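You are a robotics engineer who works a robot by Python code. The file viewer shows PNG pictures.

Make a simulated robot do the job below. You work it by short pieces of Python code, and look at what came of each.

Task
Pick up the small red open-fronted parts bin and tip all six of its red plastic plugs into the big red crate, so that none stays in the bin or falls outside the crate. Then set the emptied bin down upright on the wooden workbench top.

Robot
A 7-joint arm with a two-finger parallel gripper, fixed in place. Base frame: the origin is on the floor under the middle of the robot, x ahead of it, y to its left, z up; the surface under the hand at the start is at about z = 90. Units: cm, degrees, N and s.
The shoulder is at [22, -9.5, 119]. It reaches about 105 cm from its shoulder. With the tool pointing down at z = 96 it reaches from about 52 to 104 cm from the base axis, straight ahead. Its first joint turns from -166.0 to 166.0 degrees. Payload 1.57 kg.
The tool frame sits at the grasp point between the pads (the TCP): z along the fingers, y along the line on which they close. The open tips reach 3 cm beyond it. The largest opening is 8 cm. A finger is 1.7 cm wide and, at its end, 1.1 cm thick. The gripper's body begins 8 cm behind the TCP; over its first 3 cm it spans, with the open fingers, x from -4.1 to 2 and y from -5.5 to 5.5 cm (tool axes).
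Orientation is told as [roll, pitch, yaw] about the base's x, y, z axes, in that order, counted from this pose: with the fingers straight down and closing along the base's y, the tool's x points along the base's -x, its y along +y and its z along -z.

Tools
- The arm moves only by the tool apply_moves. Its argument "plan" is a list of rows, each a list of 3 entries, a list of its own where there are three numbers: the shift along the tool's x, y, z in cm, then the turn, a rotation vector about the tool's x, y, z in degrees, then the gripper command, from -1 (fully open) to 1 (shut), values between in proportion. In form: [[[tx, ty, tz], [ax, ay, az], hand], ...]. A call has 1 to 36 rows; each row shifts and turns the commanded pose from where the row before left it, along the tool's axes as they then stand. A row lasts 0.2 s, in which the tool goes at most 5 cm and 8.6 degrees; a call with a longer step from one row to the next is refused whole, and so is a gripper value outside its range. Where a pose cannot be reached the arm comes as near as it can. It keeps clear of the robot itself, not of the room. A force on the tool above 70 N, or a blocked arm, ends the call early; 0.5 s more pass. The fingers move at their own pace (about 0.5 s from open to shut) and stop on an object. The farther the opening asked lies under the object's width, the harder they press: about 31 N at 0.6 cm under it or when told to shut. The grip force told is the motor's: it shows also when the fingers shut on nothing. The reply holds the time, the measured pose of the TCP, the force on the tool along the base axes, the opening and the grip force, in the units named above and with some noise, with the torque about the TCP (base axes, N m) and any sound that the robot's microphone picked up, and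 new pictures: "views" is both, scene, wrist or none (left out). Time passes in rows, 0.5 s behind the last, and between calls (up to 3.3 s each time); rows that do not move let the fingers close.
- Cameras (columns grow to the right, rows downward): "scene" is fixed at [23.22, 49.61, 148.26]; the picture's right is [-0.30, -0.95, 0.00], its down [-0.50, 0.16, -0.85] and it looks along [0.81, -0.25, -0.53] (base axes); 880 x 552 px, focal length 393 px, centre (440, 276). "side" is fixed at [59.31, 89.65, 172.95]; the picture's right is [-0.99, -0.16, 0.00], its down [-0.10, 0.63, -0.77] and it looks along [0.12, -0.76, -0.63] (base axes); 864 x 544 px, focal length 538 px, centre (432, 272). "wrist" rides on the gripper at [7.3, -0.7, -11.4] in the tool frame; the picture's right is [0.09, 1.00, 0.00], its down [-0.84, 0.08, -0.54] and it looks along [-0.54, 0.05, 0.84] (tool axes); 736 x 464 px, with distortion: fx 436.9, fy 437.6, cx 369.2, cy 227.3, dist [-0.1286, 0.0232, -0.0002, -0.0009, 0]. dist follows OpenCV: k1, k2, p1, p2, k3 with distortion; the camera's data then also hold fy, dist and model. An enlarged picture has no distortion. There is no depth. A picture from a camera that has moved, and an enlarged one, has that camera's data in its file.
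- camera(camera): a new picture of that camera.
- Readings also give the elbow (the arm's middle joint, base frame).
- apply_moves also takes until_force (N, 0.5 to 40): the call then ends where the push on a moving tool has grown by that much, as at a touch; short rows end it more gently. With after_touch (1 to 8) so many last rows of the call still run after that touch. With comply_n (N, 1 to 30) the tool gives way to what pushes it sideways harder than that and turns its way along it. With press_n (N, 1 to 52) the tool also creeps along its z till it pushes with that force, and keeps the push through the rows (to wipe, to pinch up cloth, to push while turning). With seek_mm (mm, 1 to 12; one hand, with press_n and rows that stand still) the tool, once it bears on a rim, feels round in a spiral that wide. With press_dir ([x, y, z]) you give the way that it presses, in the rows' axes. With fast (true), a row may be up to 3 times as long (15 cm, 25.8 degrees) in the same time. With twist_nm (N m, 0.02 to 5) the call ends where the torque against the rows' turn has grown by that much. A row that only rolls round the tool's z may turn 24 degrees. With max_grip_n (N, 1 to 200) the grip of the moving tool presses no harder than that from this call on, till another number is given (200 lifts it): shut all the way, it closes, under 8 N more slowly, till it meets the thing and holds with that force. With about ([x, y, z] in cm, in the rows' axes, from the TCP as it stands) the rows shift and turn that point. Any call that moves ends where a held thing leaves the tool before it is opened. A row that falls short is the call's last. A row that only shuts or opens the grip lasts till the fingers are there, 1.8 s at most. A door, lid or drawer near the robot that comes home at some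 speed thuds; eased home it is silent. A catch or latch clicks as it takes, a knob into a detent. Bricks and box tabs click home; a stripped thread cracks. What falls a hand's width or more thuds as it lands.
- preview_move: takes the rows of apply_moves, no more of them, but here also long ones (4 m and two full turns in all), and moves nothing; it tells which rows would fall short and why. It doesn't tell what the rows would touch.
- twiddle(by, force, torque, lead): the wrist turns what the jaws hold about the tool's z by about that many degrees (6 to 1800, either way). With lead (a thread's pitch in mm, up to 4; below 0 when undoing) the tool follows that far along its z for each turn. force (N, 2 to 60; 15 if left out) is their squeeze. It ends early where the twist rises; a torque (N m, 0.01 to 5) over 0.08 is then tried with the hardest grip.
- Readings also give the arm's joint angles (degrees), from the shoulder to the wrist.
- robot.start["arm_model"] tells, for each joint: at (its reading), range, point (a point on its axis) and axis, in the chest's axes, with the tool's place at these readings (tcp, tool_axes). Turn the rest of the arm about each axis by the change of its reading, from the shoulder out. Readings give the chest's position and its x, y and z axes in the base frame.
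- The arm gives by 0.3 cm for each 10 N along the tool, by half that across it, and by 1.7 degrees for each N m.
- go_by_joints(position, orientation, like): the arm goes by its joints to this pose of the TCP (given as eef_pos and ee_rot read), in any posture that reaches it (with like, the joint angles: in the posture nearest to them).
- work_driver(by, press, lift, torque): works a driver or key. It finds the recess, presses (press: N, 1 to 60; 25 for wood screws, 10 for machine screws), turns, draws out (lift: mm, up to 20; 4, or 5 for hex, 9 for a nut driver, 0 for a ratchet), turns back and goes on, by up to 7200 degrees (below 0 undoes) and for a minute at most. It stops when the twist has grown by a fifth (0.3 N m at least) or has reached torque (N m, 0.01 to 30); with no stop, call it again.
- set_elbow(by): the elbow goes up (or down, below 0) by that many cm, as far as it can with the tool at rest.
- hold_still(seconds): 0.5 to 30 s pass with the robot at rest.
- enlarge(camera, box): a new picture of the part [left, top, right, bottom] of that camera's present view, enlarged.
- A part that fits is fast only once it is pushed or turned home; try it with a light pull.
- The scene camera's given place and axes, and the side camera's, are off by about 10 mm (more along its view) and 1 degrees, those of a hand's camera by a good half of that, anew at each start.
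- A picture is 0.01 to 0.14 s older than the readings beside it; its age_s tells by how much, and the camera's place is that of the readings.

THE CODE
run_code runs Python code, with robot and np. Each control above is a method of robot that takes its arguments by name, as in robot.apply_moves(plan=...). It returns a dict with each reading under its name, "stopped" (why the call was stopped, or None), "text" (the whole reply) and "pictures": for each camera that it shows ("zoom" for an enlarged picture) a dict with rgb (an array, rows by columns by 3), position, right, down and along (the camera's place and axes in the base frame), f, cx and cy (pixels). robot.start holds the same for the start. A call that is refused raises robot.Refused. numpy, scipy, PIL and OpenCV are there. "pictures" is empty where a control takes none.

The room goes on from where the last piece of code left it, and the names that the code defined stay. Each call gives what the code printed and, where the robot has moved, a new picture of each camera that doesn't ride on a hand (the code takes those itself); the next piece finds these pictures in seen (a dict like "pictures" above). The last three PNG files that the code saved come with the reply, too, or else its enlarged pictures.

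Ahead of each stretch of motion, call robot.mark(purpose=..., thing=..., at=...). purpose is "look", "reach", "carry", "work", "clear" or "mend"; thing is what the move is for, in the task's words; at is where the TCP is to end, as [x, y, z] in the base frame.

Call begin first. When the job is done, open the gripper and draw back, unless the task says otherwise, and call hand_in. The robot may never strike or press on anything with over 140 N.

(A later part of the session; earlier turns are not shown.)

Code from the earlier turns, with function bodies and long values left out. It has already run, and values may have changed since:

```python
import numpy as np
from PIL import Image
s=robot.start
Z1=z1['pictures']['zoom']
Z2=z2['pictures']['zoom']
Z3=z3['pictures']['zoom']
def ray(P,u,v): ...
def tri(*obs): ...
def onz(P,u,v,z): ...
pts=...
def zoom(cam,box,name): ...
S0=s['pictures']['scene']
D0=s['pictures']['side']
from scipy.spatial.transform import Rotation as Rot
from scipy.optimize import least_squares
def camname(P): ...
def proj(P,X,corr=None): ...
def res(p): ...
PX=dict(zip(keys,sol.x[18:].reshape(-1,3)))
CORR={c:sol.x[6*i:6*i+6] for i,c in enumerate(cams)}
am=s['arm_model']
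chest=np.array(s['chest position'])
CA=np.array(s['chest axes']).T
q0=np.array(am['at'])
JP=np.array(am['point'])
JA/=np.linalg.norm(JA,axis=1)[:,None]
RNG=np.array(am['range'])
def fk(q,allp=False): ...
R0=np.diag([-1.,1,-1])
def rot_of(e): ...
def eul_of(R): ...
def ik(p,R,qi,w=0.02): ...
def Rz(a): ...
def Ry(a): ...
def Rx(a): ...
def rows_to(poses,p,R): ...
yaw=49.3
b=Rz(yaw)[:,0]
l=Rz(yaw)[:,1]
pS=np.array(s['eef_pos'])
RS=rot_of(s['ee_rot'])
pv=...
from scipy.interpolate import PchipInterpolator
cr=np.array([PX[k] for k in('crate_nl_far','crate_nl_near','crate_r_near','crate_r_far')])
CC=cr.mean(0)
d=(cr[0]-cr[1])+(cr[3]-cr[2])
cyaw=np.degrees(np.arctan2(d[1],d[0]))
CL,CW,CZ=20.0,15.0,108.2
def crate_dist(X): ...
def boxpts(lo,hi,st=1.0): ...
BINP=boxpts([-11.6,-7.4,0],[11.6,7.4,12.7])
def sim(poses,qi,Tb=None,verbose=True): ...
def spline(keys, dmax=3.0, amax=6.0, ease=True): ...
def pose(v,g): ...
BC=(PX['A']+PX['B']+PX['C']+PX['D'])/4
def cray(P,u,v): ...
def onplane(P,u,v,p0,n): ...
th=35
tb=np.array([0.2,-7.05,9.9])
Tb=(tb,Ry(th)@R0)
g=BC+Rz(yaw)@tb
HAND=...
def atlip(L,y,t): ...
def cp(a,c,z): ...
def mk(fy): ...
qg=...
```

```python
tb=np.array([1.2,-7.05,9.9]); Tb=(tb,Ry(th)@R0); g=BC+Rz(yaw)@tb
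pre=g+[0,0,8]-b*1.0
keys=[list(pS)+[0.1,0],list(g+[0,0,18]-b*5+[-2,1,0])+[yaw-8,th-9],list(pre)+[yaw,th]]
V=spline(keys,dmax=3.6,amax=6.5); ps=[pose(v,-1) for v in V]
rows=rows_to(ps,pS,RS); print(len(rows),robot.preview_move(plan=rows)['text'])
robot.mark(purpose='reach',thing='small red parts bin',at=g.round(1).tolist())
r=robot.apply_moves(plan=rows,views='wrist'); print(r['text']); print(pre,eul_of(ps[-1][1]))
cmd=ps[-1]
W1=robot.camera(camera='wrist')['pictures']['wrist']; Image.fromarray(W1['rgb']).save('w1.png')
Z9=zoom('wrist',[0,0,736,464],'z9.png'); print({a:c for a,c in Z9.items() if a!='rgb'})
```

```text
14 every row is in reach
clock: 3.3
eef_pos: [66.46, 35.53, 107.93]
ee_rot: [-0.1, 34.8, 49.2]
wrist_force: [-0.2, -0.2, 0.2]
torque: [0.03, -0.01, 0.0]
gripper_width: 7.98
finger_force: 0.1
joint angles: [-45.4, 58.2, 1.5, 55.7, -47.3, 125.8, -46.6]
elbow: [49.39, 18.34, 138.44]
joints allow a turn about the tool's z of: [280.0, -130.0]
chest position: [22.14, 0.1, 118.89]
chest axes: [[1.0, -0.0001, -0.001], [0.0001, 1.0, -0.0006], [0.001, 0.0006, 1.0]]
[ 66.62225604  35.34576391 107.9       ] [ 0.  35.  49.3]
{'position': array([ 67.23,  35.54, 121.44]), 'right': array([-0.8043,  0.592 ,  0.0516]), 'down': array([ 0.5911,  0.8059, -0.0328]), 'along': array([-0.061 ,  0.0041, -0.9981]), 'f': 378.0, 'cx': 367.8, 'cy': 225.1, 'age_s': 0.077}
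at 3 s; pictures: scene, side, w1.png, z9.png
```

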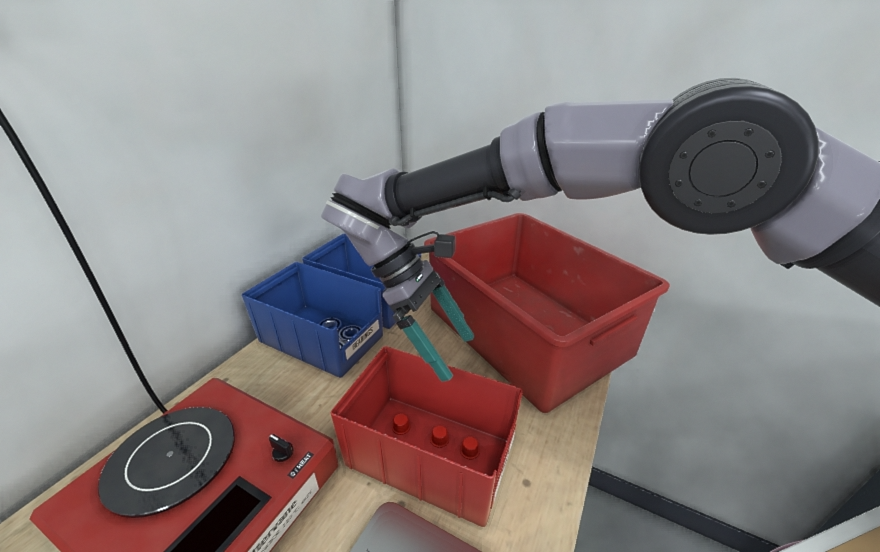

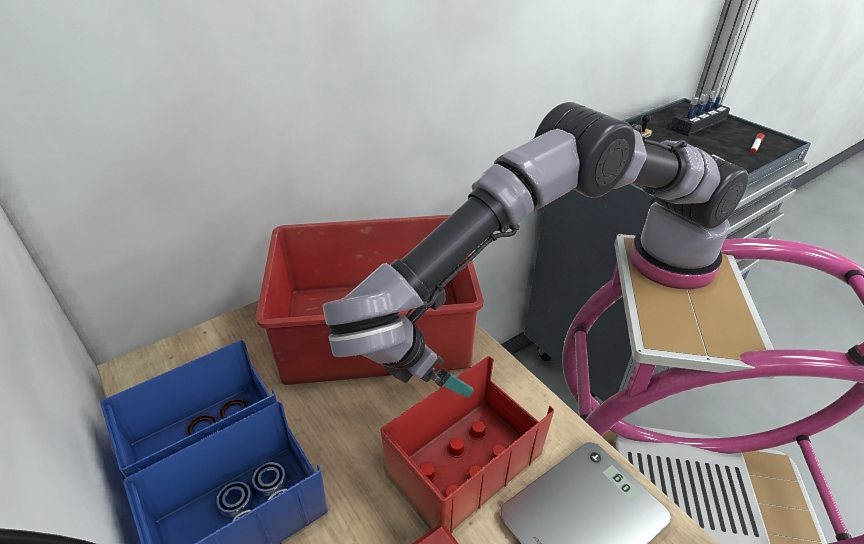

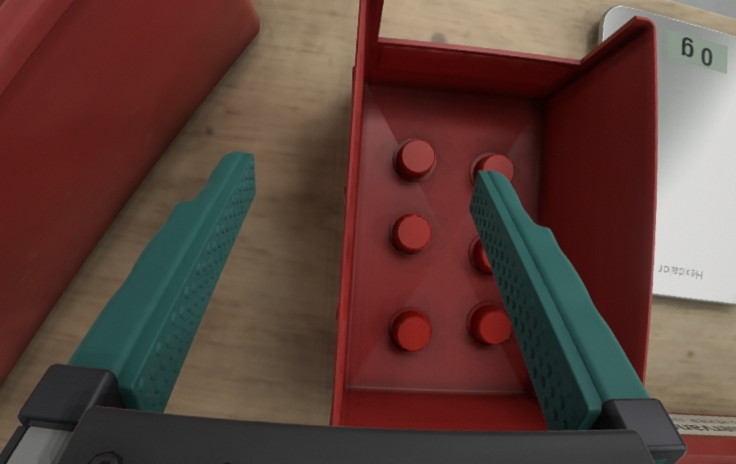

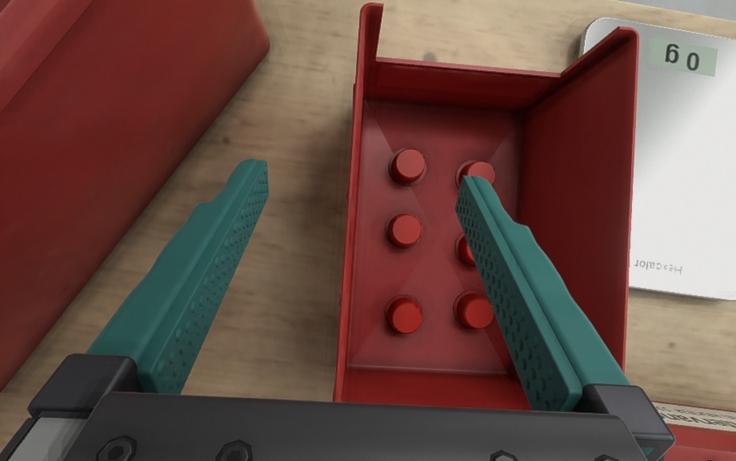

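```python
Z10=zoom('wrist',[220,0,520,300],'z10.png')
pm=np.array(r['eef_pos']);Rm=rot_of(r['ee_rot'])
for t in([.85,-4,3],[-.85,-4,3],[.85,4,3],[-.85,4,3]): print(t,proj(Z9,pm+Rm@t).round(1),proj(Z10,pm+Rm@t).round(1))
for u,v in[(363,12),(356,120),(348,250),(338,395),(635,35),(629,250),(626,370)]:
    x=onz(Z9,u,v,102.6); print(x,((x-BC)@Rz(yaw)).round(2))
print('C',tri((Z9,365,7),(Z2,484,46),(Z1,680,156)),'D',tri((Z9,633,32),(Z2,653,185),(Z1,604,385),(Z3,326,79)))
for k,(u,v) in dict(p1=(407,318),p2=(406,229),p3=(410,162)).items(): print(k,tri((Z9,u,v),pts[k][2]),PX[k].round(2))
print('knot',tri((Z9,430,57),(Z3,209,73)))
import cv2
im=Z9['rgb'].copy()
for y in(-7.2,7.2):
    a=proj(Z9,BC+Rz(yaw)@[-11.5,y,12.6]);c=proj(Z9,BC+Rz(yaw)@[11.5,y,12.6]); cv2.line(im,tuple(a.astype(int).tolist()),tuple(c.astype(int).tolist()),(255,255,0),1)
for x in(9.9,3.9,-1.95,-7.8):
    a=proj(Z9,BC+Rz(yaw)@[x,-7.4,11]); cv2.circle(im,tuple(a.astype(int).tolist()),3,(0,255,255),1)
Image.fromarray(im).resize((1104,691)).save('ov.png')
```

```text
[0.85, -4, 3] [269.9 159.5] [199.8 240.3]
[-0.85, -4, 3] [271.7 196.2] [202.9 302.6]
[0.85, 4, 3] [463.  176.2] [528.  268.6]
[-0.85, 4, 3] [454.2 211. ] [513.1 327.8]
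[ 59.85  26.74 102.6 ] [-10.74  -7.53  12.6 ]
[ 63.42  31.   102.6 ] [-5.18 -7.46 12.6 ]
[ 67.61  36.03 102.6 ] [ 1.36 -7.35 12.6 ]
[ 72.2   41.46 102.6 ] [ 8.47 -7.29 12.6 ]
[ 48.76  35.88 102.6 ] [-11.04   6.84  12.6 ]
[ 55.94  44.65 102.6 ] [ 0.29  7.12 12.6 ]
[ 59.82  49.4  102.6 ] [ 6.42  7.27 12.6 ]
C (array([ 59.38,  25.9 , 102.14]), [0.43, 0.08, 0.5]) D (array([ 48.32,  35.49, 102.15]), [0.21, 0.39, 0.4, 0.31])
p1 (array([67.23, 43.32, 91.47]), [0.11, 0.11]) [67.06 43.12 92.62]
p2 (array([63.11, 37.69, 91.44]), [0.03, 0.03]) [63.03 37.66 92.61]
p3 (array([59.72, 33.67, 91.73]), [0.06, 0.06]) [59.66 33.74 92.63]
knot (array([52.42, 27.27, 89.79]), [0.06, 0.06])
at 3 s; pictures: z10.png, ov.png
```

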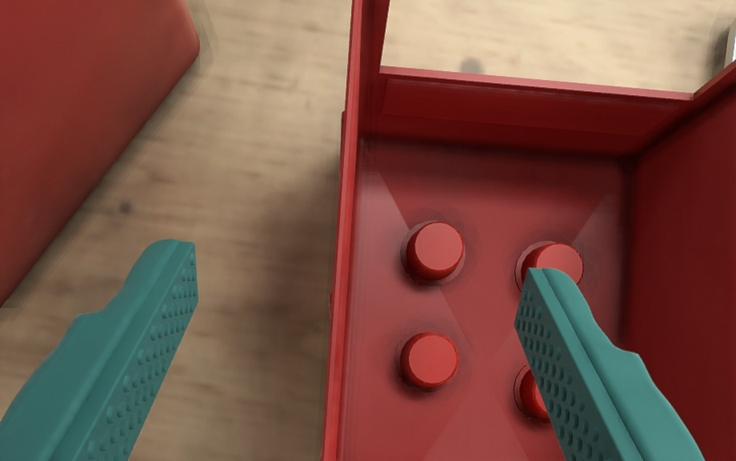

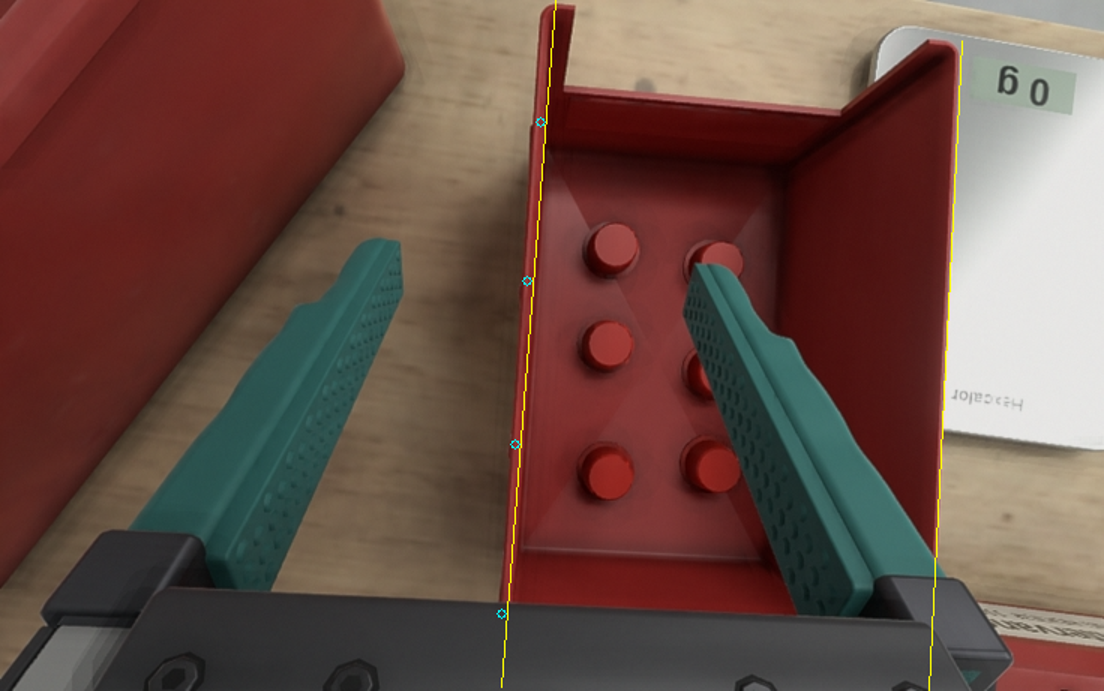

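```python
g=BC+Rz(yaw)@[1.5,-7.3,9.8]; gyaw=50.0
em=r['ee_rot']
keys=[list(pm)+[em[2],em[1]],list(g+[0,0,3.5])+[gyaw,th],list(g)+[gyaw,th]]
V=spline(keys,dmax=2.4,amax=6,ease=([.5],[.65,.3]))
gr=np.linspace(-.8,0.2,len(V))
ps=[pose(v,c) for v,c in zip(V,gr)]+[pose(keys[-1],1)]
rows=rows_to(ps,pm,Rm); print(rows)
robot.mark(purpose='reach',thing='small red parts bin',at=g.round(1).tolist())
r=robot.apply_moves(plan=rows); print(r['text']); print(g)
W2=zoom('wrist',[0,0,736,464],'w2.png')
Z11=zoom('scene',[310,290,550,540],'z11.png')
```

```text
[[[-0.7879, -0.1409, 0.4928], [0.0319, 0.0576, -0.1897], -0.8], [[-1.5069, -0.2393, 1.0959], [0.2208, 0.0965, -0.3165], -0.6000000000000001], [[-1.2944, -0.1146, 1.3516], [0.1042, 0.0454, -0.1489], -0.4], [[-1.0801, -0.0009, 1.5387], [0.0008, 0.0003, -0.0011], -0.19999999999999996], [[-0.7009, 0.0, 1.001], [0.0, 0.0, 0.0], 0.0], [[-0.3235, 0.0, 0.462], [0.0, 0.0, 0.0], 0.2], [[0.0, 0.0, 0.0], [0.0, 0.0, 0.0], 1.0]]
clock: 5.8
eef_pos: [67.71, 35.96, 99.88]
ee_rot: [1.1, 35.1, 50.8]
wrist_force: [-0.3, -1.3, 3.7]
torque: [-0.01, 0.51, 0.12]
gripper_width: 0.29
finger_force: 31.3
joint angles: [-44.5, 66.0, 2.5, 52.1, -44.4, 119.6, -44.1]
elbow: [51.61, 19.62, 132.81]
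joints allow a turn about the tool's z of: [280.0, -140.0]
chest position: [22.14, 0.09, 118.89]
chest axes: [[1.0, 0.0, -0.001], [0.0, 1.0, -0.0005], [0.001, 0.0005, 1.0]]
[67.65951754 36.16831395 99.8       ]
at 6 s; pictures: scene, side, w2.png, z11.png
```

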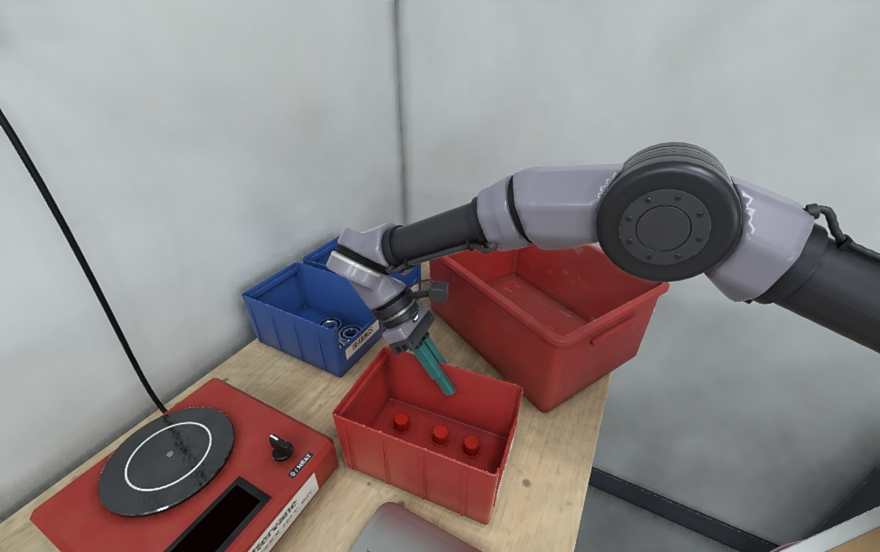

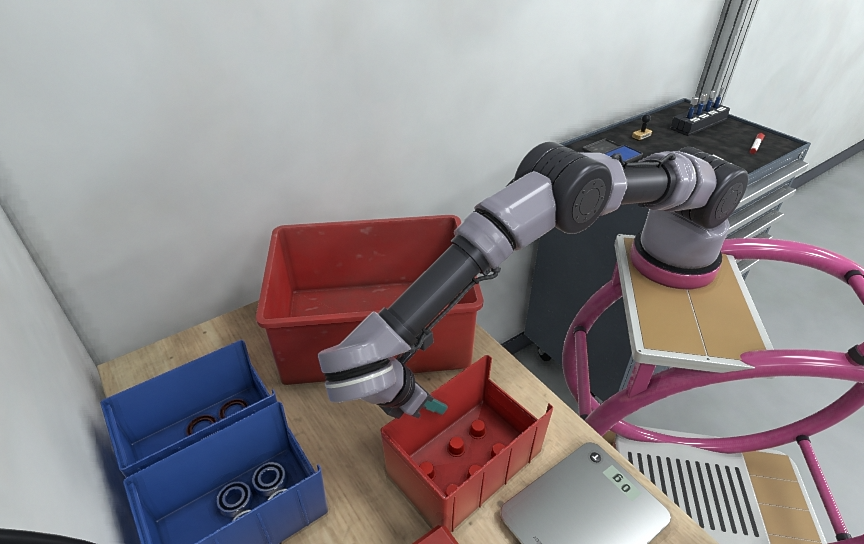

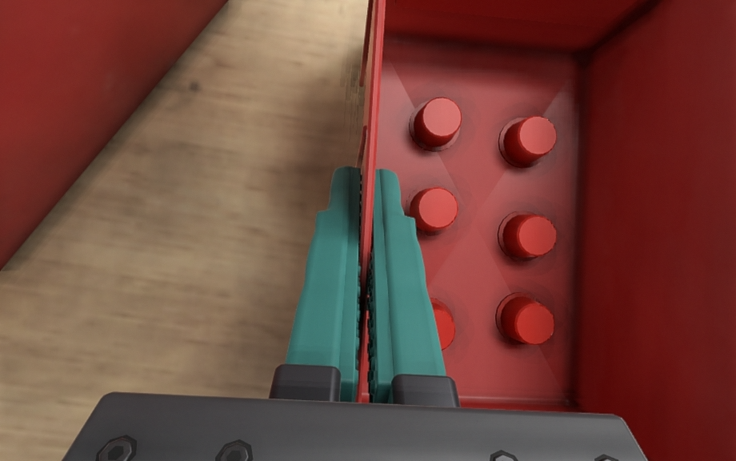

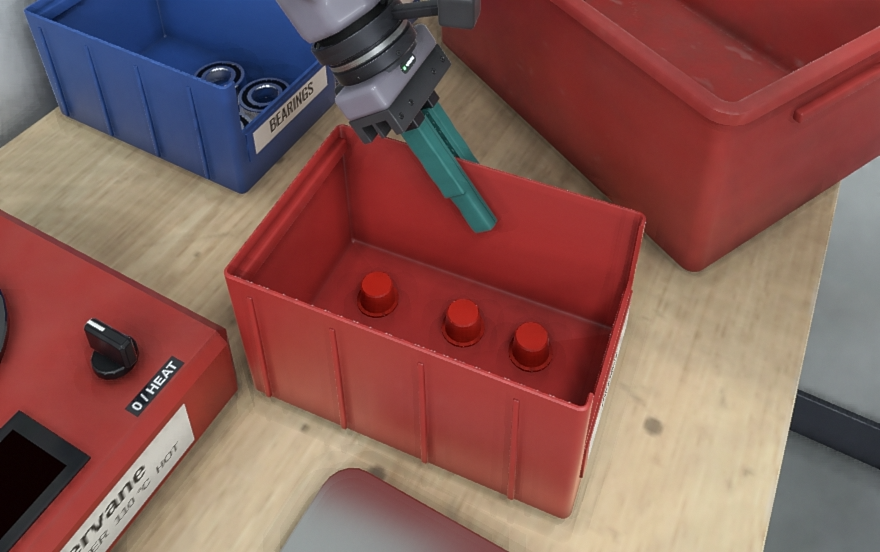

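```python
tb=np.array([1.3,-7.1,9.8]); Tb=(tb,Ry(th)@R0)
cmd=pose(list(g)+[gyaw,th],1)
keys=[list(g)+[gyaw,th],list(g+[0,0,8]-b*1.8-l*.5)+[gyaw,th],list(g+[0,0,21.5]-b*5.5-l*2)+[gyaw-4,th-2]]
V=spline(keys,dmax=3.0,ease=([.25,.6],[.7,.35])); ps=[pose(v,1) for v in V]
rows=rows_to(ps,*cmd[:2]); print(len(rows),robot.preview_move(plan=rows)['text'])
robot.mark(purpose='carry',thing='small red parts bin',at=np.round(keys[-1][:3],1).tolist())
r=robot.apply_moves(plan=rows); print(r['text']); print(np.round(keys[-1],2)); cmd=ps[-1]; vcur=V[-1]
W3=zoom('wrist',[0,0,736,464],'w3.png')
Z12=zoom('scene',[300,150,620,450],'z12.png')
Z13=zoom('side',[330,180,650,460],'z13.png')
```

```text
10 every row is in reach
clock: 8.3
eef_pos: [65.76, 30.5, 121.09]
ee_rot: [-0.4, 33.1, 45.9]
wrist_force: [1.1, -0.4, -2.8]
torque: [-0.19, -0.2, 0.02]
gripper_width: 0.29
finger_force: 30.4
joint angles: [-43.0, 44.4, 0.2, 62.1, -52.7, 135.4, -53.4]
elbow: [46.11, 13.1, 147.29]
joints allow a turn about the tool's z of: [280.0, -130.0]
chest position: [22.16, 0.09, 118.89]
chest axes: [[1.0, 0.0, -0.0011], [0.0, 1.0, -0.0005], [0.0011, 0.0005, 1.0]]
[ 65.59  30.69 121.3   46.    33.  ]
at 8 s; pictures: scene, side, w3.png, z12.png, z13.png
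```

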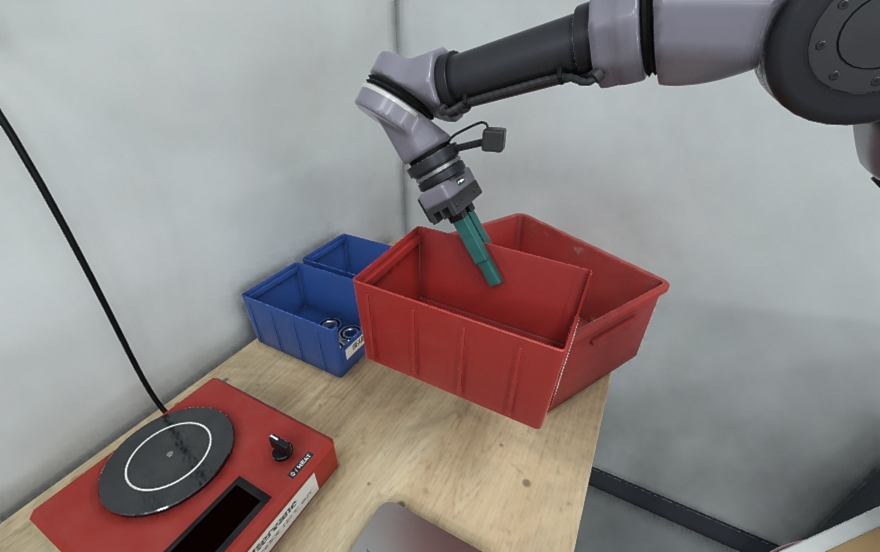

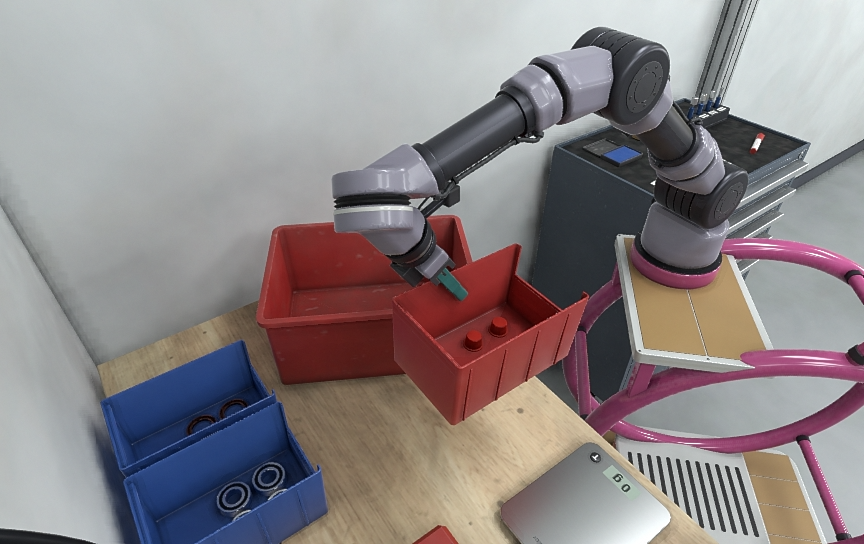

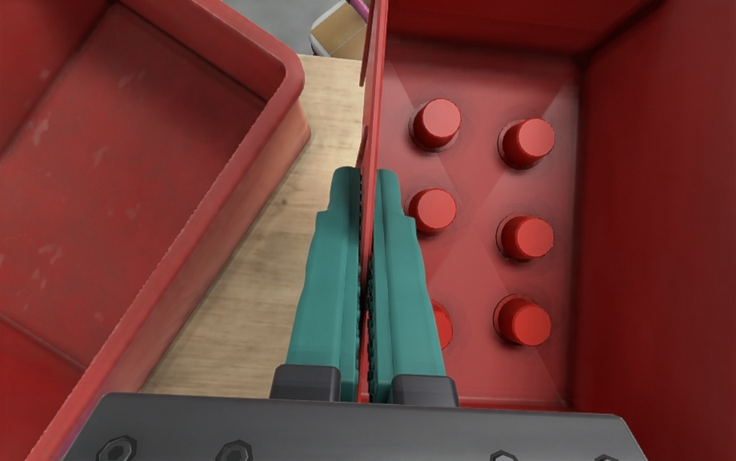

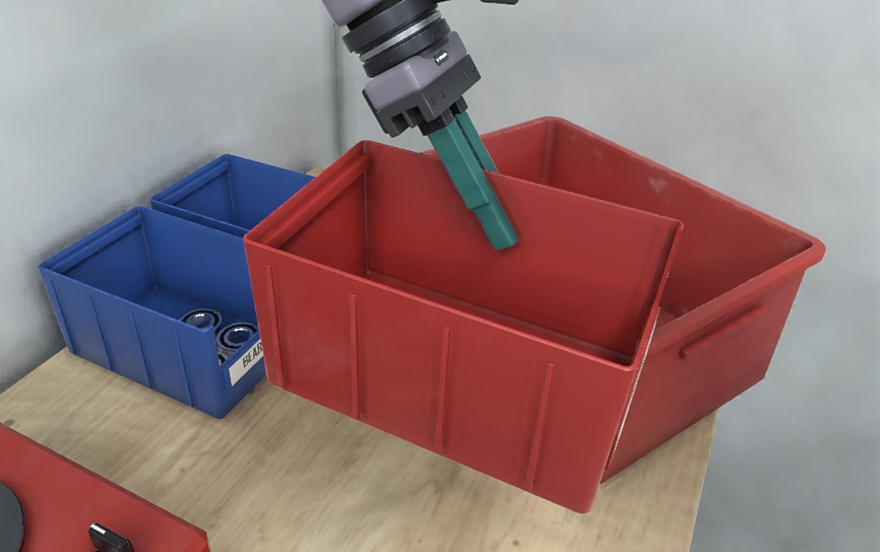

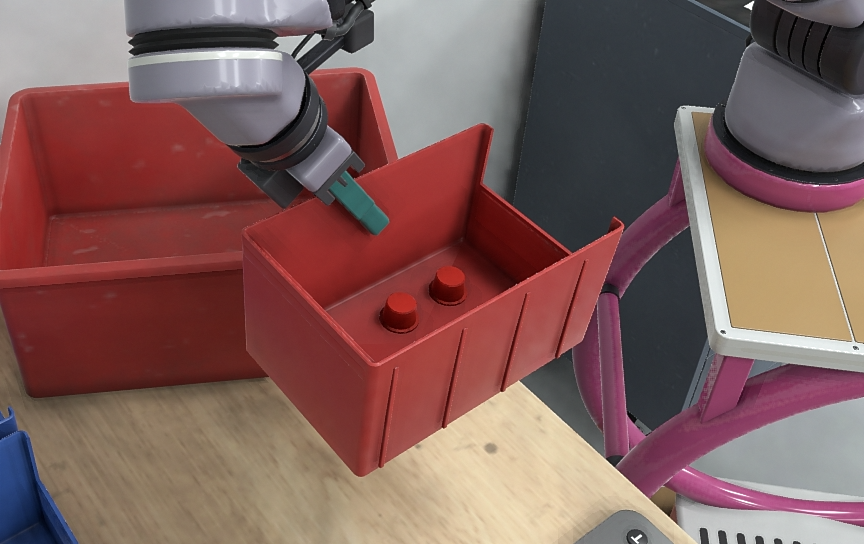

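```python
def ctri(*obs):
    A=np.zeros((3,3));bb=np.zeros(3);R=[]
    for P,u,v in obs:
        o,d=cray(P,u,v);d=d/np.linalg.norm(d);M=np.eye(3)-np.outer(d,d);A+=M;bb+=M@o;R.append((o,M))
    x=np.linalg.solve(A,bb); return x,[round(float(np.linalg.norm(M@(x-o))),2) for o,M in R]
pm=np.array(r['eef_pos']);Rm=rot_of(r['ee_rot'])
for k,o in dict(A=[(Z12,363,142),(Z13,245,229)],B=[(Z12,246,238),(Z13,375,364)],C=[(Z12,681,222),(Z13,485,125)],D=[(Z12,634,368),(Z13,622,226)],Db=[(Z12,586,513),(Z13,582,338)],Bb=[(Z12,270,381),(Z13,363,476)]).items():
    x,e=ctri(*o); print(k,x.round(1),e,'bin frame',(tb+Tb[1]@(Rm.T@(x-pm))).round(2))
q=np.array(r['joint angles']); _,_,P=fk(q,True); wc=P[5]
x,e=ctri((S0,386,99),(D0,373,210)); print('disc',x,e,'wrist centre',wc,np.linalg.norm(x-wc))
def axes(q):
    R=np.eye(3);A=[]
    for i in range(7):
        A.append(CA@R@JA[i]); R=R@Rot.from_rotvec(JA[i]*np.radians(q[i]-q0[i])).as_matrix()
    return A
print(axes(q)[5],(x-wc)/np.linalg.norm(x-wc))
x,e=ctri((S0,494,139),(D0,450,193)); print('cam',Rm.T@(x-pm),e)
# crate rim from the wrist picture
for u,v in[(303,75),(200,240),(110,385),(230,5)]:
    x=onz(W3,u,v,107.5); print(x,((x-CC)@Rz(cyaw)).round(1))
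```

```text
A [ 72.5  37.8 124.3] [0.14, 0.14] bin frame [11.36 -6.96 12.72]
B [ 62.3  47.8 123.8] [0.01, 0.01] bin frame [11.41  7.36 12.28]
C [ 56.6  21.4 123.5] [0.07, 0.07] bin frame [-11.56  -6.82  12.64]
D [ 46.3  31.1 122.8] [0.1, 0.1] bin frame [-11.69   7.29  12.04]
Db [ 47.2  31.3 110.8] [0.03, 0.03] bin frame [-11.27   6.88   0.05]
Bb [ 62.7  47.4 111.7] [0.01, 0.01] bin frame [11.07  6.9   0.16]
disc [ 73.53375924  40.97247788 140.43672315] [0.01, 0.01] wrist centre [ 74.15513038  39.35442716 140.12484352] 1.761096000856997
[-0.15315224  0.57846362 -0.80120217] [-0.35283206  0.91877485  0.17709406]
cam [  8.47191144  -0.59622346 -13.33927916] [0.08, 0.08]
[ 62.09  19.76 107.5 ] [-18.8  14.4  -0.5]
[ 75.12  24.27 107.5 ] [-5.1 15.3 -0.5]
[ 86.25  28.15 107.5 ] [ 6.7 16.  -0.5]
[ 62.96  12.75 107.5 ] [-19.9   7.4  -0.5]
at 8 s; pictures: none, as the robot has not moved
```

```python
fy=11.5
keys=[list(vcur),atlip(cp(-17,8,117.8),30,14),atlip(cp(-8,1,116),fy+1.5,50)]
V=spline(keys,dmax=3.0,amax=5.5); ps=[pose(v,1) for v in V]
keys2=[keys[-1],atlip(cp(1,0,110),fy,90),atlip(cp(5,0,110.3),fy,110),atlip(cp(8,0,116),fy,130)]
V2=spline(keys2,dmax=2.5,amax=4.2); ps2=[pose(v,1) for v in V2]
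o=sim(ps+ps2,q,Tb)
M=np.array([x[1:] for x in o]); assert M[:,2:].min()>2.3
rows=rows_to(ps,*cmd[:2]); pv=robot.preview_move(plan=rows_to(ps+ps2[1::2],*cmd[:2])); print(len(rows),len(ps2),pv['text'])
assert 'every row is in reach' in pv['text']
robot.mark(purpose='carry',thing='small red parts bin',at=np.round(keys[-1][:3],1).tolist())
r=robot.apply_moves(plan=rows); print(r['text']); print(np.round(keys[-1],2)); cmd=ps[-1]; vcur=V[-1]
W4=zoom('wrist',[0,0,736,464],'w4.png')
```

```text
[ 66.3  29.9 121.4] [-42.  44.   0.  62. -53. 136. -54.] dq 1 e 0.00 bin 4.1 hand 11.7 wrist 35.1
[ 67.6  28.4 121.5] [-41.  44.  -0.  62. -53. 136. -55.] dq 2 e 0.00 bin 3.2 hand 11.0 wrist 34.4
[ 69.5  26.3 121.7] [-38.  44.  -1.  62. -52. 135. -56.] dq 2 e 0.00 bin 3.2 hand 10.6 wrist 33.8
[ 71.4  24.1 122. ] [-36.  44.  -2.  61. -52. 134. -56.] dq 2 e 0.00 bin 3.2 hand 10.7 wrist 33.6
[ 73.3  21.9 122.3] [-34.  44.  -2.  61. -51. 133. -56.] dq 2 e 0.00 bin 3.2 hand 11.0 wrist 33.7
[ 75.1  19.7 122.6] [-31.  43.  -3.  61. -49. 130. -55.] dq 2 e 0.00 bin 3.1 hand 11.3 wrist 34.3
[ 76.9  17.4 123. ] [-29.  42.  -3.  61. -47. 128. -54.] dq 3 e 0.00 bin 3.1 hand 12.0 wrist 35.1
[ 78.5  15.1 123.5] [-27.  41.  -4.  62. -44. 124. -52.] dq 4 e 0.00 bin 3.0 hand 13.2 wrist 36.3
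[ 79.8  12.6 124.1] [-24.  39.  -5.  64. -40. 118. -48.] dq 6 e 0.00 bin 2.9 hand 14.9 wrist 38.1
[ 80.9  10.7 124.7] [-22.  37.  -5.  66. -35. 111. -44.] dq 7 e 0.00 bin 2.8 hand 16.6 wrist 39.8
[ 81.7   9.1 125.2] [-21.  34.  -5.  69. -31. 104. -40.] dq 7 e 0.00 bin 2.7 hand 16.8 wrist 41.0
[ 82.4   7.8 125.8] [-20.  32.  -6.  73. -27.  97. -36.] dq 7 e 0.00 bin 2.9 hand 16.5 wrist 41.2
[ 82.8   6.7 126.3] [-19.  29.  -6.  76. -23.  89. -32.] dq 8 e 0.00 bin 3.4 hand 16.5 wrist 41.5
[ 83.2   5.7 126.7] [-18.  27.  -6.  80. -20.  82. -29.] dq 8 e 0.00 bin 4.0 hand 16.5 wrist 41.7
[ 83.4   4.9 127.2] [-18.  24.  -7.  84. -17.  74. -25.] dq 8 e 0.00 bin 4.7 hand 16.6 wrist 41.8
[ 83.4   4.4 127.6] [-18.  22.  -7.  87. -15.  69. -23.] dq 5 e 0.00 bin 5.2 hand 16.8 wrist 41.8
[ 83.5   4.2 127.7] [-18.  21.  -7.  88. -14.  66. -21.] dq 3 e 0.00 bin 5.5 hand 16.9 wrist 41.8
[ 83.5   4.1 127.5] [-18.  20.  -7.  89. -13.  63. -20.] dq 3 e 0.00 bin 5.4 hand 16.7 wrist 41.4
[ 83.5   4.  127.1] [-18.  19.  -7.  92. -12.  57. -18.] dq 6 e 0.00 bin 5.2 hand 16.2 wrist 40.6
[ 83.5   3.9 126.5] [-18.  18.  -7.  96.  -9.  49. -16.] dq 8 e 0.00 bin 5.1 hand 15.6 wrist 39.4
[ 83.5   3.9 125.9] [-18.  16.  -7. 100.  -7.  41. -14.] dq 8 e 0.00 bin 5.1 hand 15.1 wrist 37.9
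[ 83.5   3.8 125.3] [-18.  15.  -7. 104.  -4.  33. -12.] dq 8 e 0.00 bin 5.2 hand 14.5 wrist 36.4
[ 83.5   3.7 124.8] [-18.  15.  -7. 108.  -2.  25. -10.] dq 8 e 0.00 bin 5.3 hand 14.1 wrist 34.8
[ 83.5   3.7 124.3] [-17.  14.  -6. 111.   1.  17.  -8.] dq 8 e 0.00 bin 5.1 hand 13.7 wrist 33.3
[ 83.5   3.6 123.8] [-16.  14.  -5. 114.   3.   9.  -7.] dq 8 e 0.00 bin 5.0 hand 13.3 wrist 31.7
[ 83.5   3.6 123.4] [-14.  13.  -2. 117.   5.   1.  -5.] dq 8 e 0.00 bin 5.0 hand 13.0 wrist 30.1
[ 83.5   3.6 123. ] [-12.  14.  -0. 120.   6.  -8.  -2.] dq 8 e 0.00 bin 4.9 hand 12.7 wrist 28.4
[ 83.5   3.6 122.6] [-11.  14.   1. 123.   7. -16.   1.] dq 8 e 0.00 bin 4.9 hand 11.5 wrist 26.7
[ 83.5   3.7 122.2] [-11.  15.   1. 125.   9. -25.   4.] dq 9 e 0.00 bin 4.8 hand 10.1 wrist 24.9
[ 83.4   3.7 121.8] [-11.  16.   2. 127.  11. -33.   6.] dq 9 e 0.00 bin 4.8 hand 8.8 wrist 23.1
[ 83.3   3.8 121.5] [-11.  18.   2. 129.  13. -42.   9.] dq 9 e 0.00 bin 4.7 hand 7.6 wrist 21.4
[ 83.3   3.8 121.3] [-11.  19.   2. 130.  15. -51.  11.] dq 9 e 0.00 bin 4.7 hand 6.7 wrist 19.8
[ 83.2   3.9 121.4] [-10.  21.   3. 132.  18. -59.  14.] dq 8 e 0.00 bin 4.8 hand 5.9 wrist 18.4
[ 83.1   3.9 121.7] [-10.  22.   3. 133.  20. -67.  16.] dq 8 e 0.00 bin 4.8 hand 5.3 wrist 17.3
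[ 83.    3.9 122.2] [-10.  23.   4. 133.  22. -74.  19.] dq 7 e 0.00 bin 5.0 hand 4.9 wrist 16.3
[ 83.    3.9 122.9] [ -9.  24.   4. 134.  25. -81.  21.] dq 7 e 0.00 bin 5.4 hand 4.6 wrist 15.5
[ 82.9   4.  123.5] [ -9.  25.   4. 134.  27. -86.  23.] dq 5 e 0.00 bin 5.9 hand 4.4 wrist 15.0
[ 82.9   4.  123.9] [ -9.  26.   5. 134.  27. -88.  23.] dq 2 e 0.00 bin 6.2 hand 4.3 wrist 14.7
17 21 every row is in reach
clock: 12.9
eef_pos: [83.34, 4.02, 127.78]
ee_rot: [-0.1, -14.7, 12.9]
wrist_force: [-0.2, -0.6, -3.5]
torque: [-0.32, 0.06, 0.02]
gripper_width: 0.29
finger_force: 31.2
joint angles: [-19.0, 21.0, -8.9, 87.7, -13.9, 66.8, -21.9]
elbow: [40.49, -3.77, 158.14]
joints allow a turn about the tool's z of: [290.0, -160.0]
chest position: [22.16, 0.05, 118.89]
chest axes: [[1.0, 0.0, -0.0011], [0.0, 1.0, 0.0003], [0.0011, -0.0003, 1.0]]
[ 83.45   4.17 127.73  13.   -15.  ]
at 13 s; pictures: scene, side, w4.png
```

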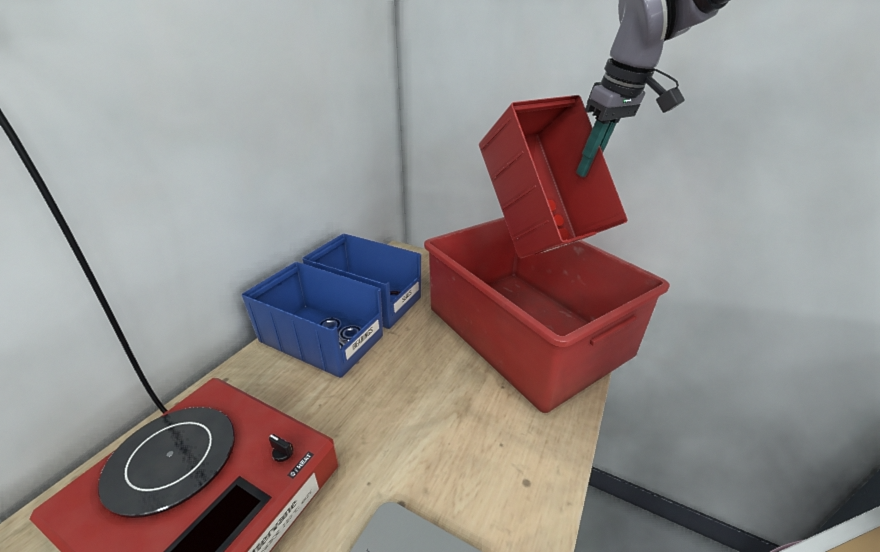

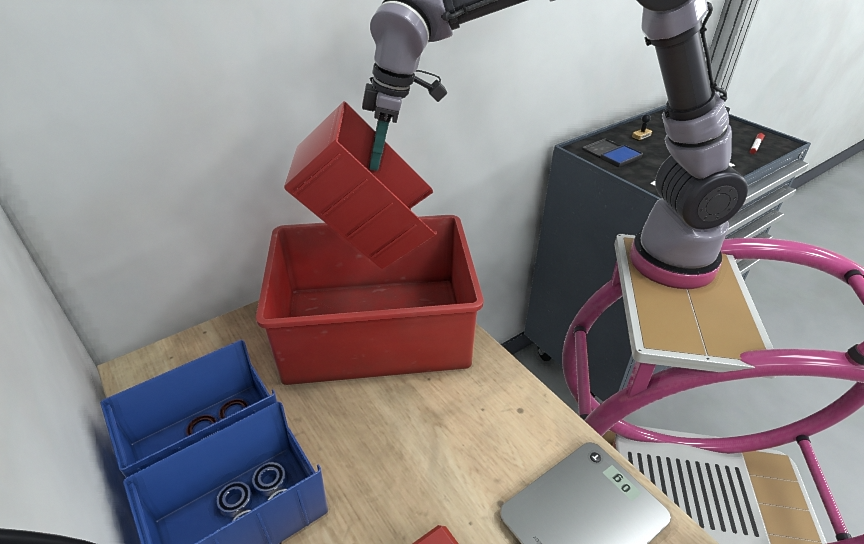

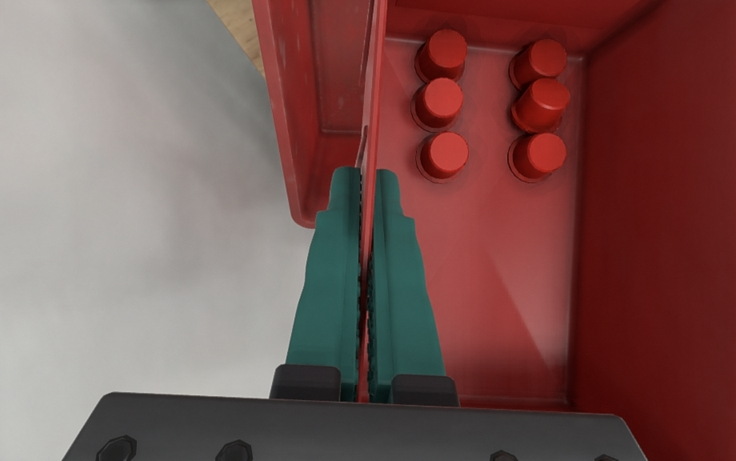

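```python
keys2=[list(vcur),atlip(cp(1,0,109.3),fy,90),atlip(cp(5,0,109.3),fy,110),atlip(cp(8,0,115),fy,130)]
V2=spline(keys2,dmax=2.5,amax=4.2); ps2=[pose(v,1) for v in V2]
o=sim(ps2,np.array(r['joint angles']),Tb,False); M=np.array([x[1:] for x in o]); print(M[:,2:].min(0)); assert M[:,2:].min()>2.5
rows=rows_to(ps2,*cmd[:2]); pv=robot.preview_move(plan=rows); print(len(rows),pv['text'])
assert 'every row is in reach' in pv['text']
robot.mark(purpose='work',thing='tip the red plastic plugs into the big red crate',at=np.round(keys2[-1][:3],1).tolist())
r=robot.apply_moves(plan=rows); print(r['text']); print(np.round(keys2[-1],2)); cmd=ps2[-1]; vcur=V2[-1]
W5=zoom('wrist',[0,0,736,464],'w5.png')
Z14=zoom('scene',[400,100,720,420],'z14.png')
Z15=zoom('side',[230,110,560,400],'z15.png')
```

```text
[ 4.71964822  3.32056718 13.79001111]
21 every row is in reach
clock: 17.6
eef_pos: [82.77, 3.67, 122.91]
ee_rot: [179.6, -85.4, -168.1]
wrist_force: [-0.1, 0.1, -2.9]
torque: [-0.26, 0.1, -0.01]
gripper_width: 0.29
finger_force: 30.2
joint angles: [-5.6, 26.7, 8.4, 134.1, 28.0, -89.7, 22.2]
elbow: [44.97, -6.43, 156.13]
joints allow a turn about the tool's z of: [270.0, -320.0]
chest position: [22.16, 0.04, 118.89]
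chest axes: [[1.0, 0.0, -0.0011], [0.0, 1.0, 0.0003], [0.0011, -0.0003, 1.0]]
heard: thud, thud, thud, thud
[ 82.87   3.97 122.88  11.5  -95.  ]
at 19 s; pictures: scene, side, w5.png, z14.png, z15.png
```

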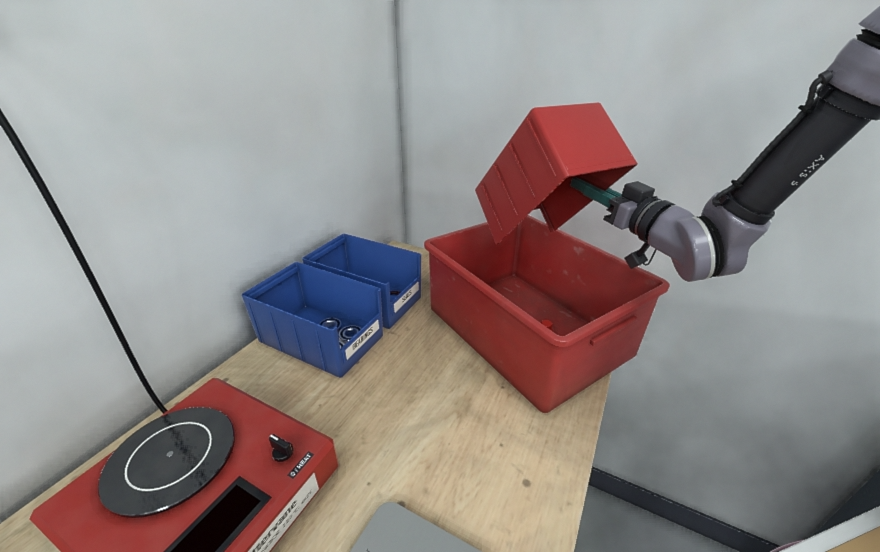

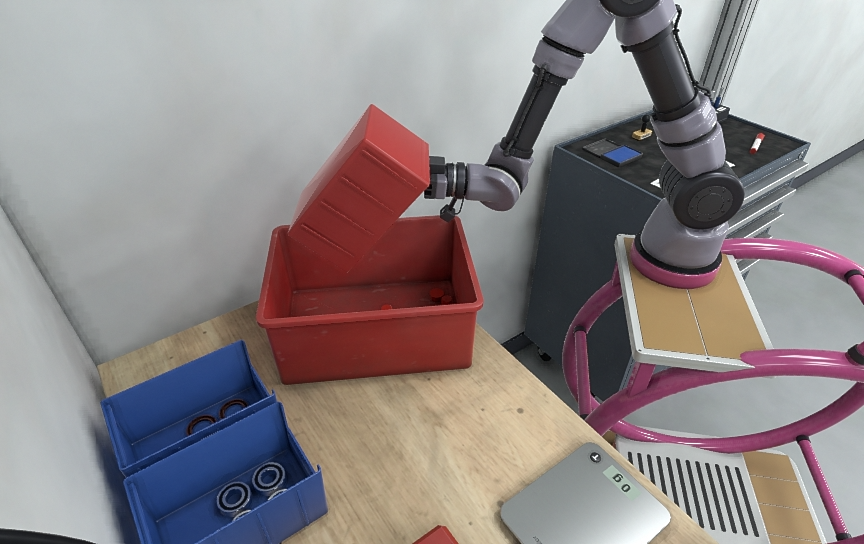

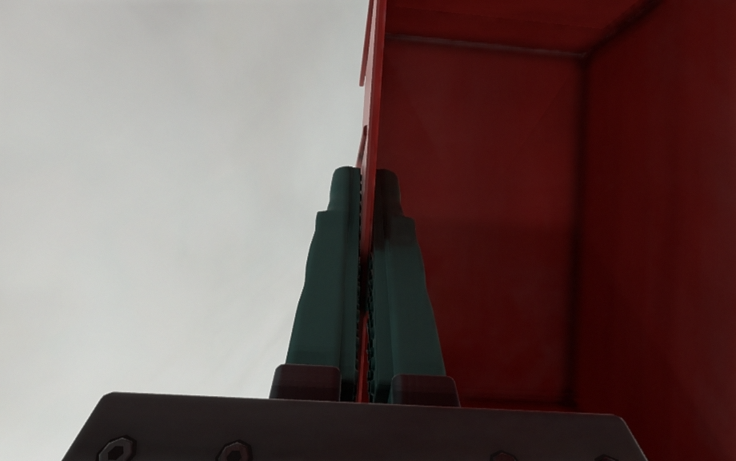

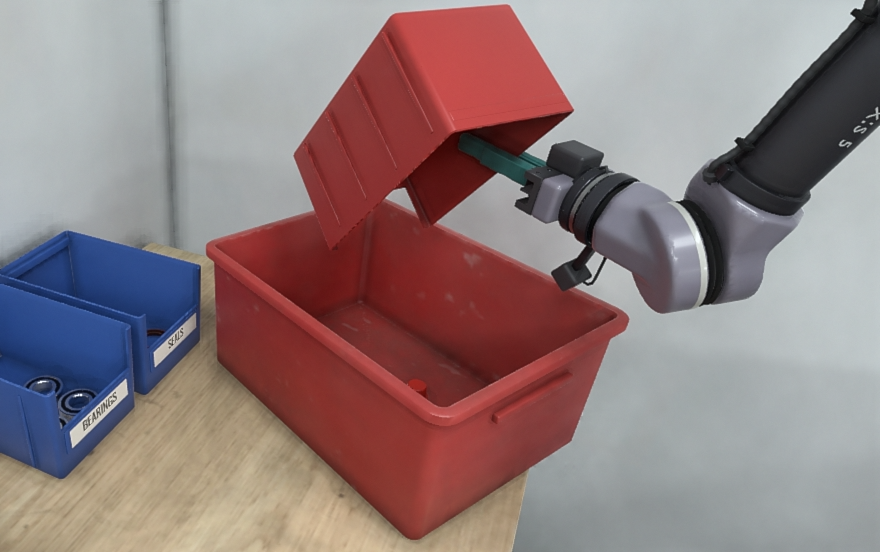

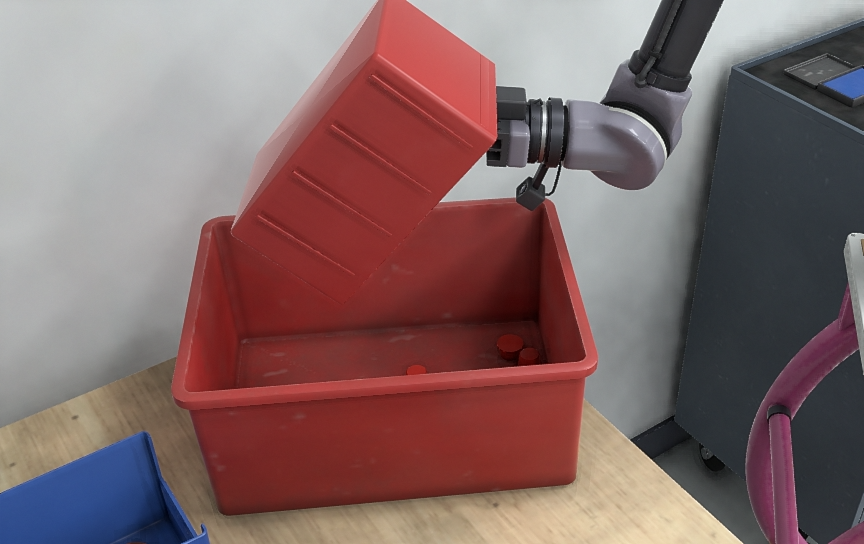

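```python
Z16=zoom('scene',[470,160,610,260],'z16.png')
Z17=zoom('side',[290,200,480,330],'z17.png')
im=robot.camera(camera='wrist')['pictures']['wrist']['rgb'].astype(float)
Image.fromarray(np.clip(255*(im/255)**.55,0,255).astype(np.uint8)).save('w5b.png')
```

```text
at 19 s; pictures: z16.png, z17.png, w5b.png
```

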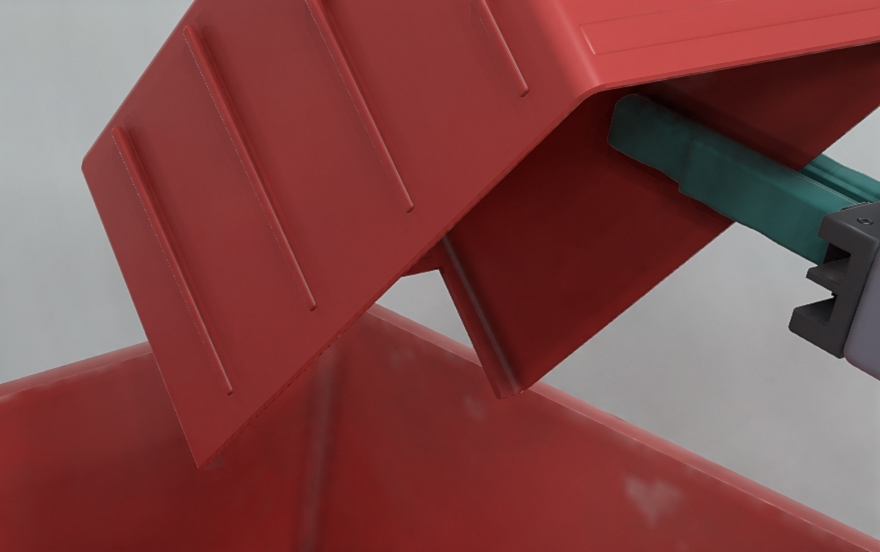

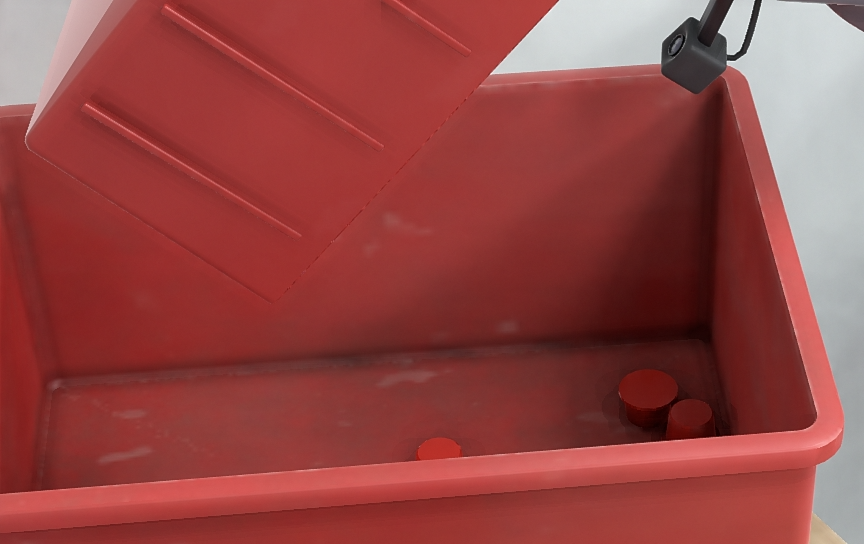

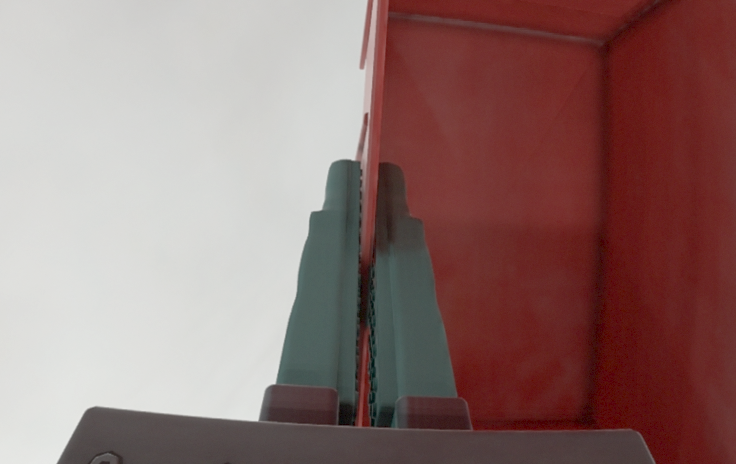

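```python
keys=[list(vcur),atlip(cp(5,0,110.5),fy,110),atlip(cp(1,0,110.5),fy,90),atlip(cp(-8,1.5,116),fy+2,50),atlip(cp(-17.5,9,118),28,15),[72,23.3,122.2,37,31.5]]
V=spline(keys,dmax=3.2,amax=6.5); ps=[pose(v,1) for v in V]
o=sim(ps,np.array(r['joint angles']),Tb,False); M=np.array([x[1:] for x in o]); print(M[:,2:].min(0),M[:,0].max(),o[-1][0].round(0)); assert M[:,2:].min()>2.5
rows=rows_to(ps,*cmd[:2]); pv=robot.preview_move(plan=rows); print(len(rows),pv['text'])
assert 'every row is in reach' in pv['text']
gp=g-b*2.0-l*1.0
robot.mark(purpose='carry',thing='emptied bin to the wooden workbench top',at=gp.round(1).tolist())
r=robot.apply_moves(plan=rows); print(r['text']); print(np.round(keys[-1],2)); cmd=ps[-1]; vcur=V[-1]
W6=zoom('wrist',[0,0,736,464],'w6.png')
W7=zoom('wrist',[40,0,420,300],'w7.png')
```

```text
[ 3.09992416  3.60846505 14.32139639] 13.515257087850575 [-35.  44.  -2.  61. -52. 136. -55.]
24 every row is in reach
clock: 24.0
eef_pos: [72.01, 23.21, 122.15]
ee_rot: [0.0, 31.4, 36.9]
wrist_force: [0.0, 0.0, -3.5]
torque: [-0.16, -0.18, -0.01]
gripper_width: 0.29
finger_force: 30.8
joint angles: [-36.9, 44.0, -6.1, 61.1, -49.0, 135.1, -55.9]
elbow: [48.61, 10.09, 147.32]
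joints allow a turn about the tool's z of: [280.0, -130.0]
chest position: [22.09, 0.05, 119.0]
chest axes: [[1.0, 0.0001, -0.0011], [-0.0001, 1.0, -0.0004], [0.0011, 0.0004, 1.0]]
[ 72.   23.3 122.2  37.   31.5]
at 24 s; pictures: scene, side, w6.png, w7.png
```

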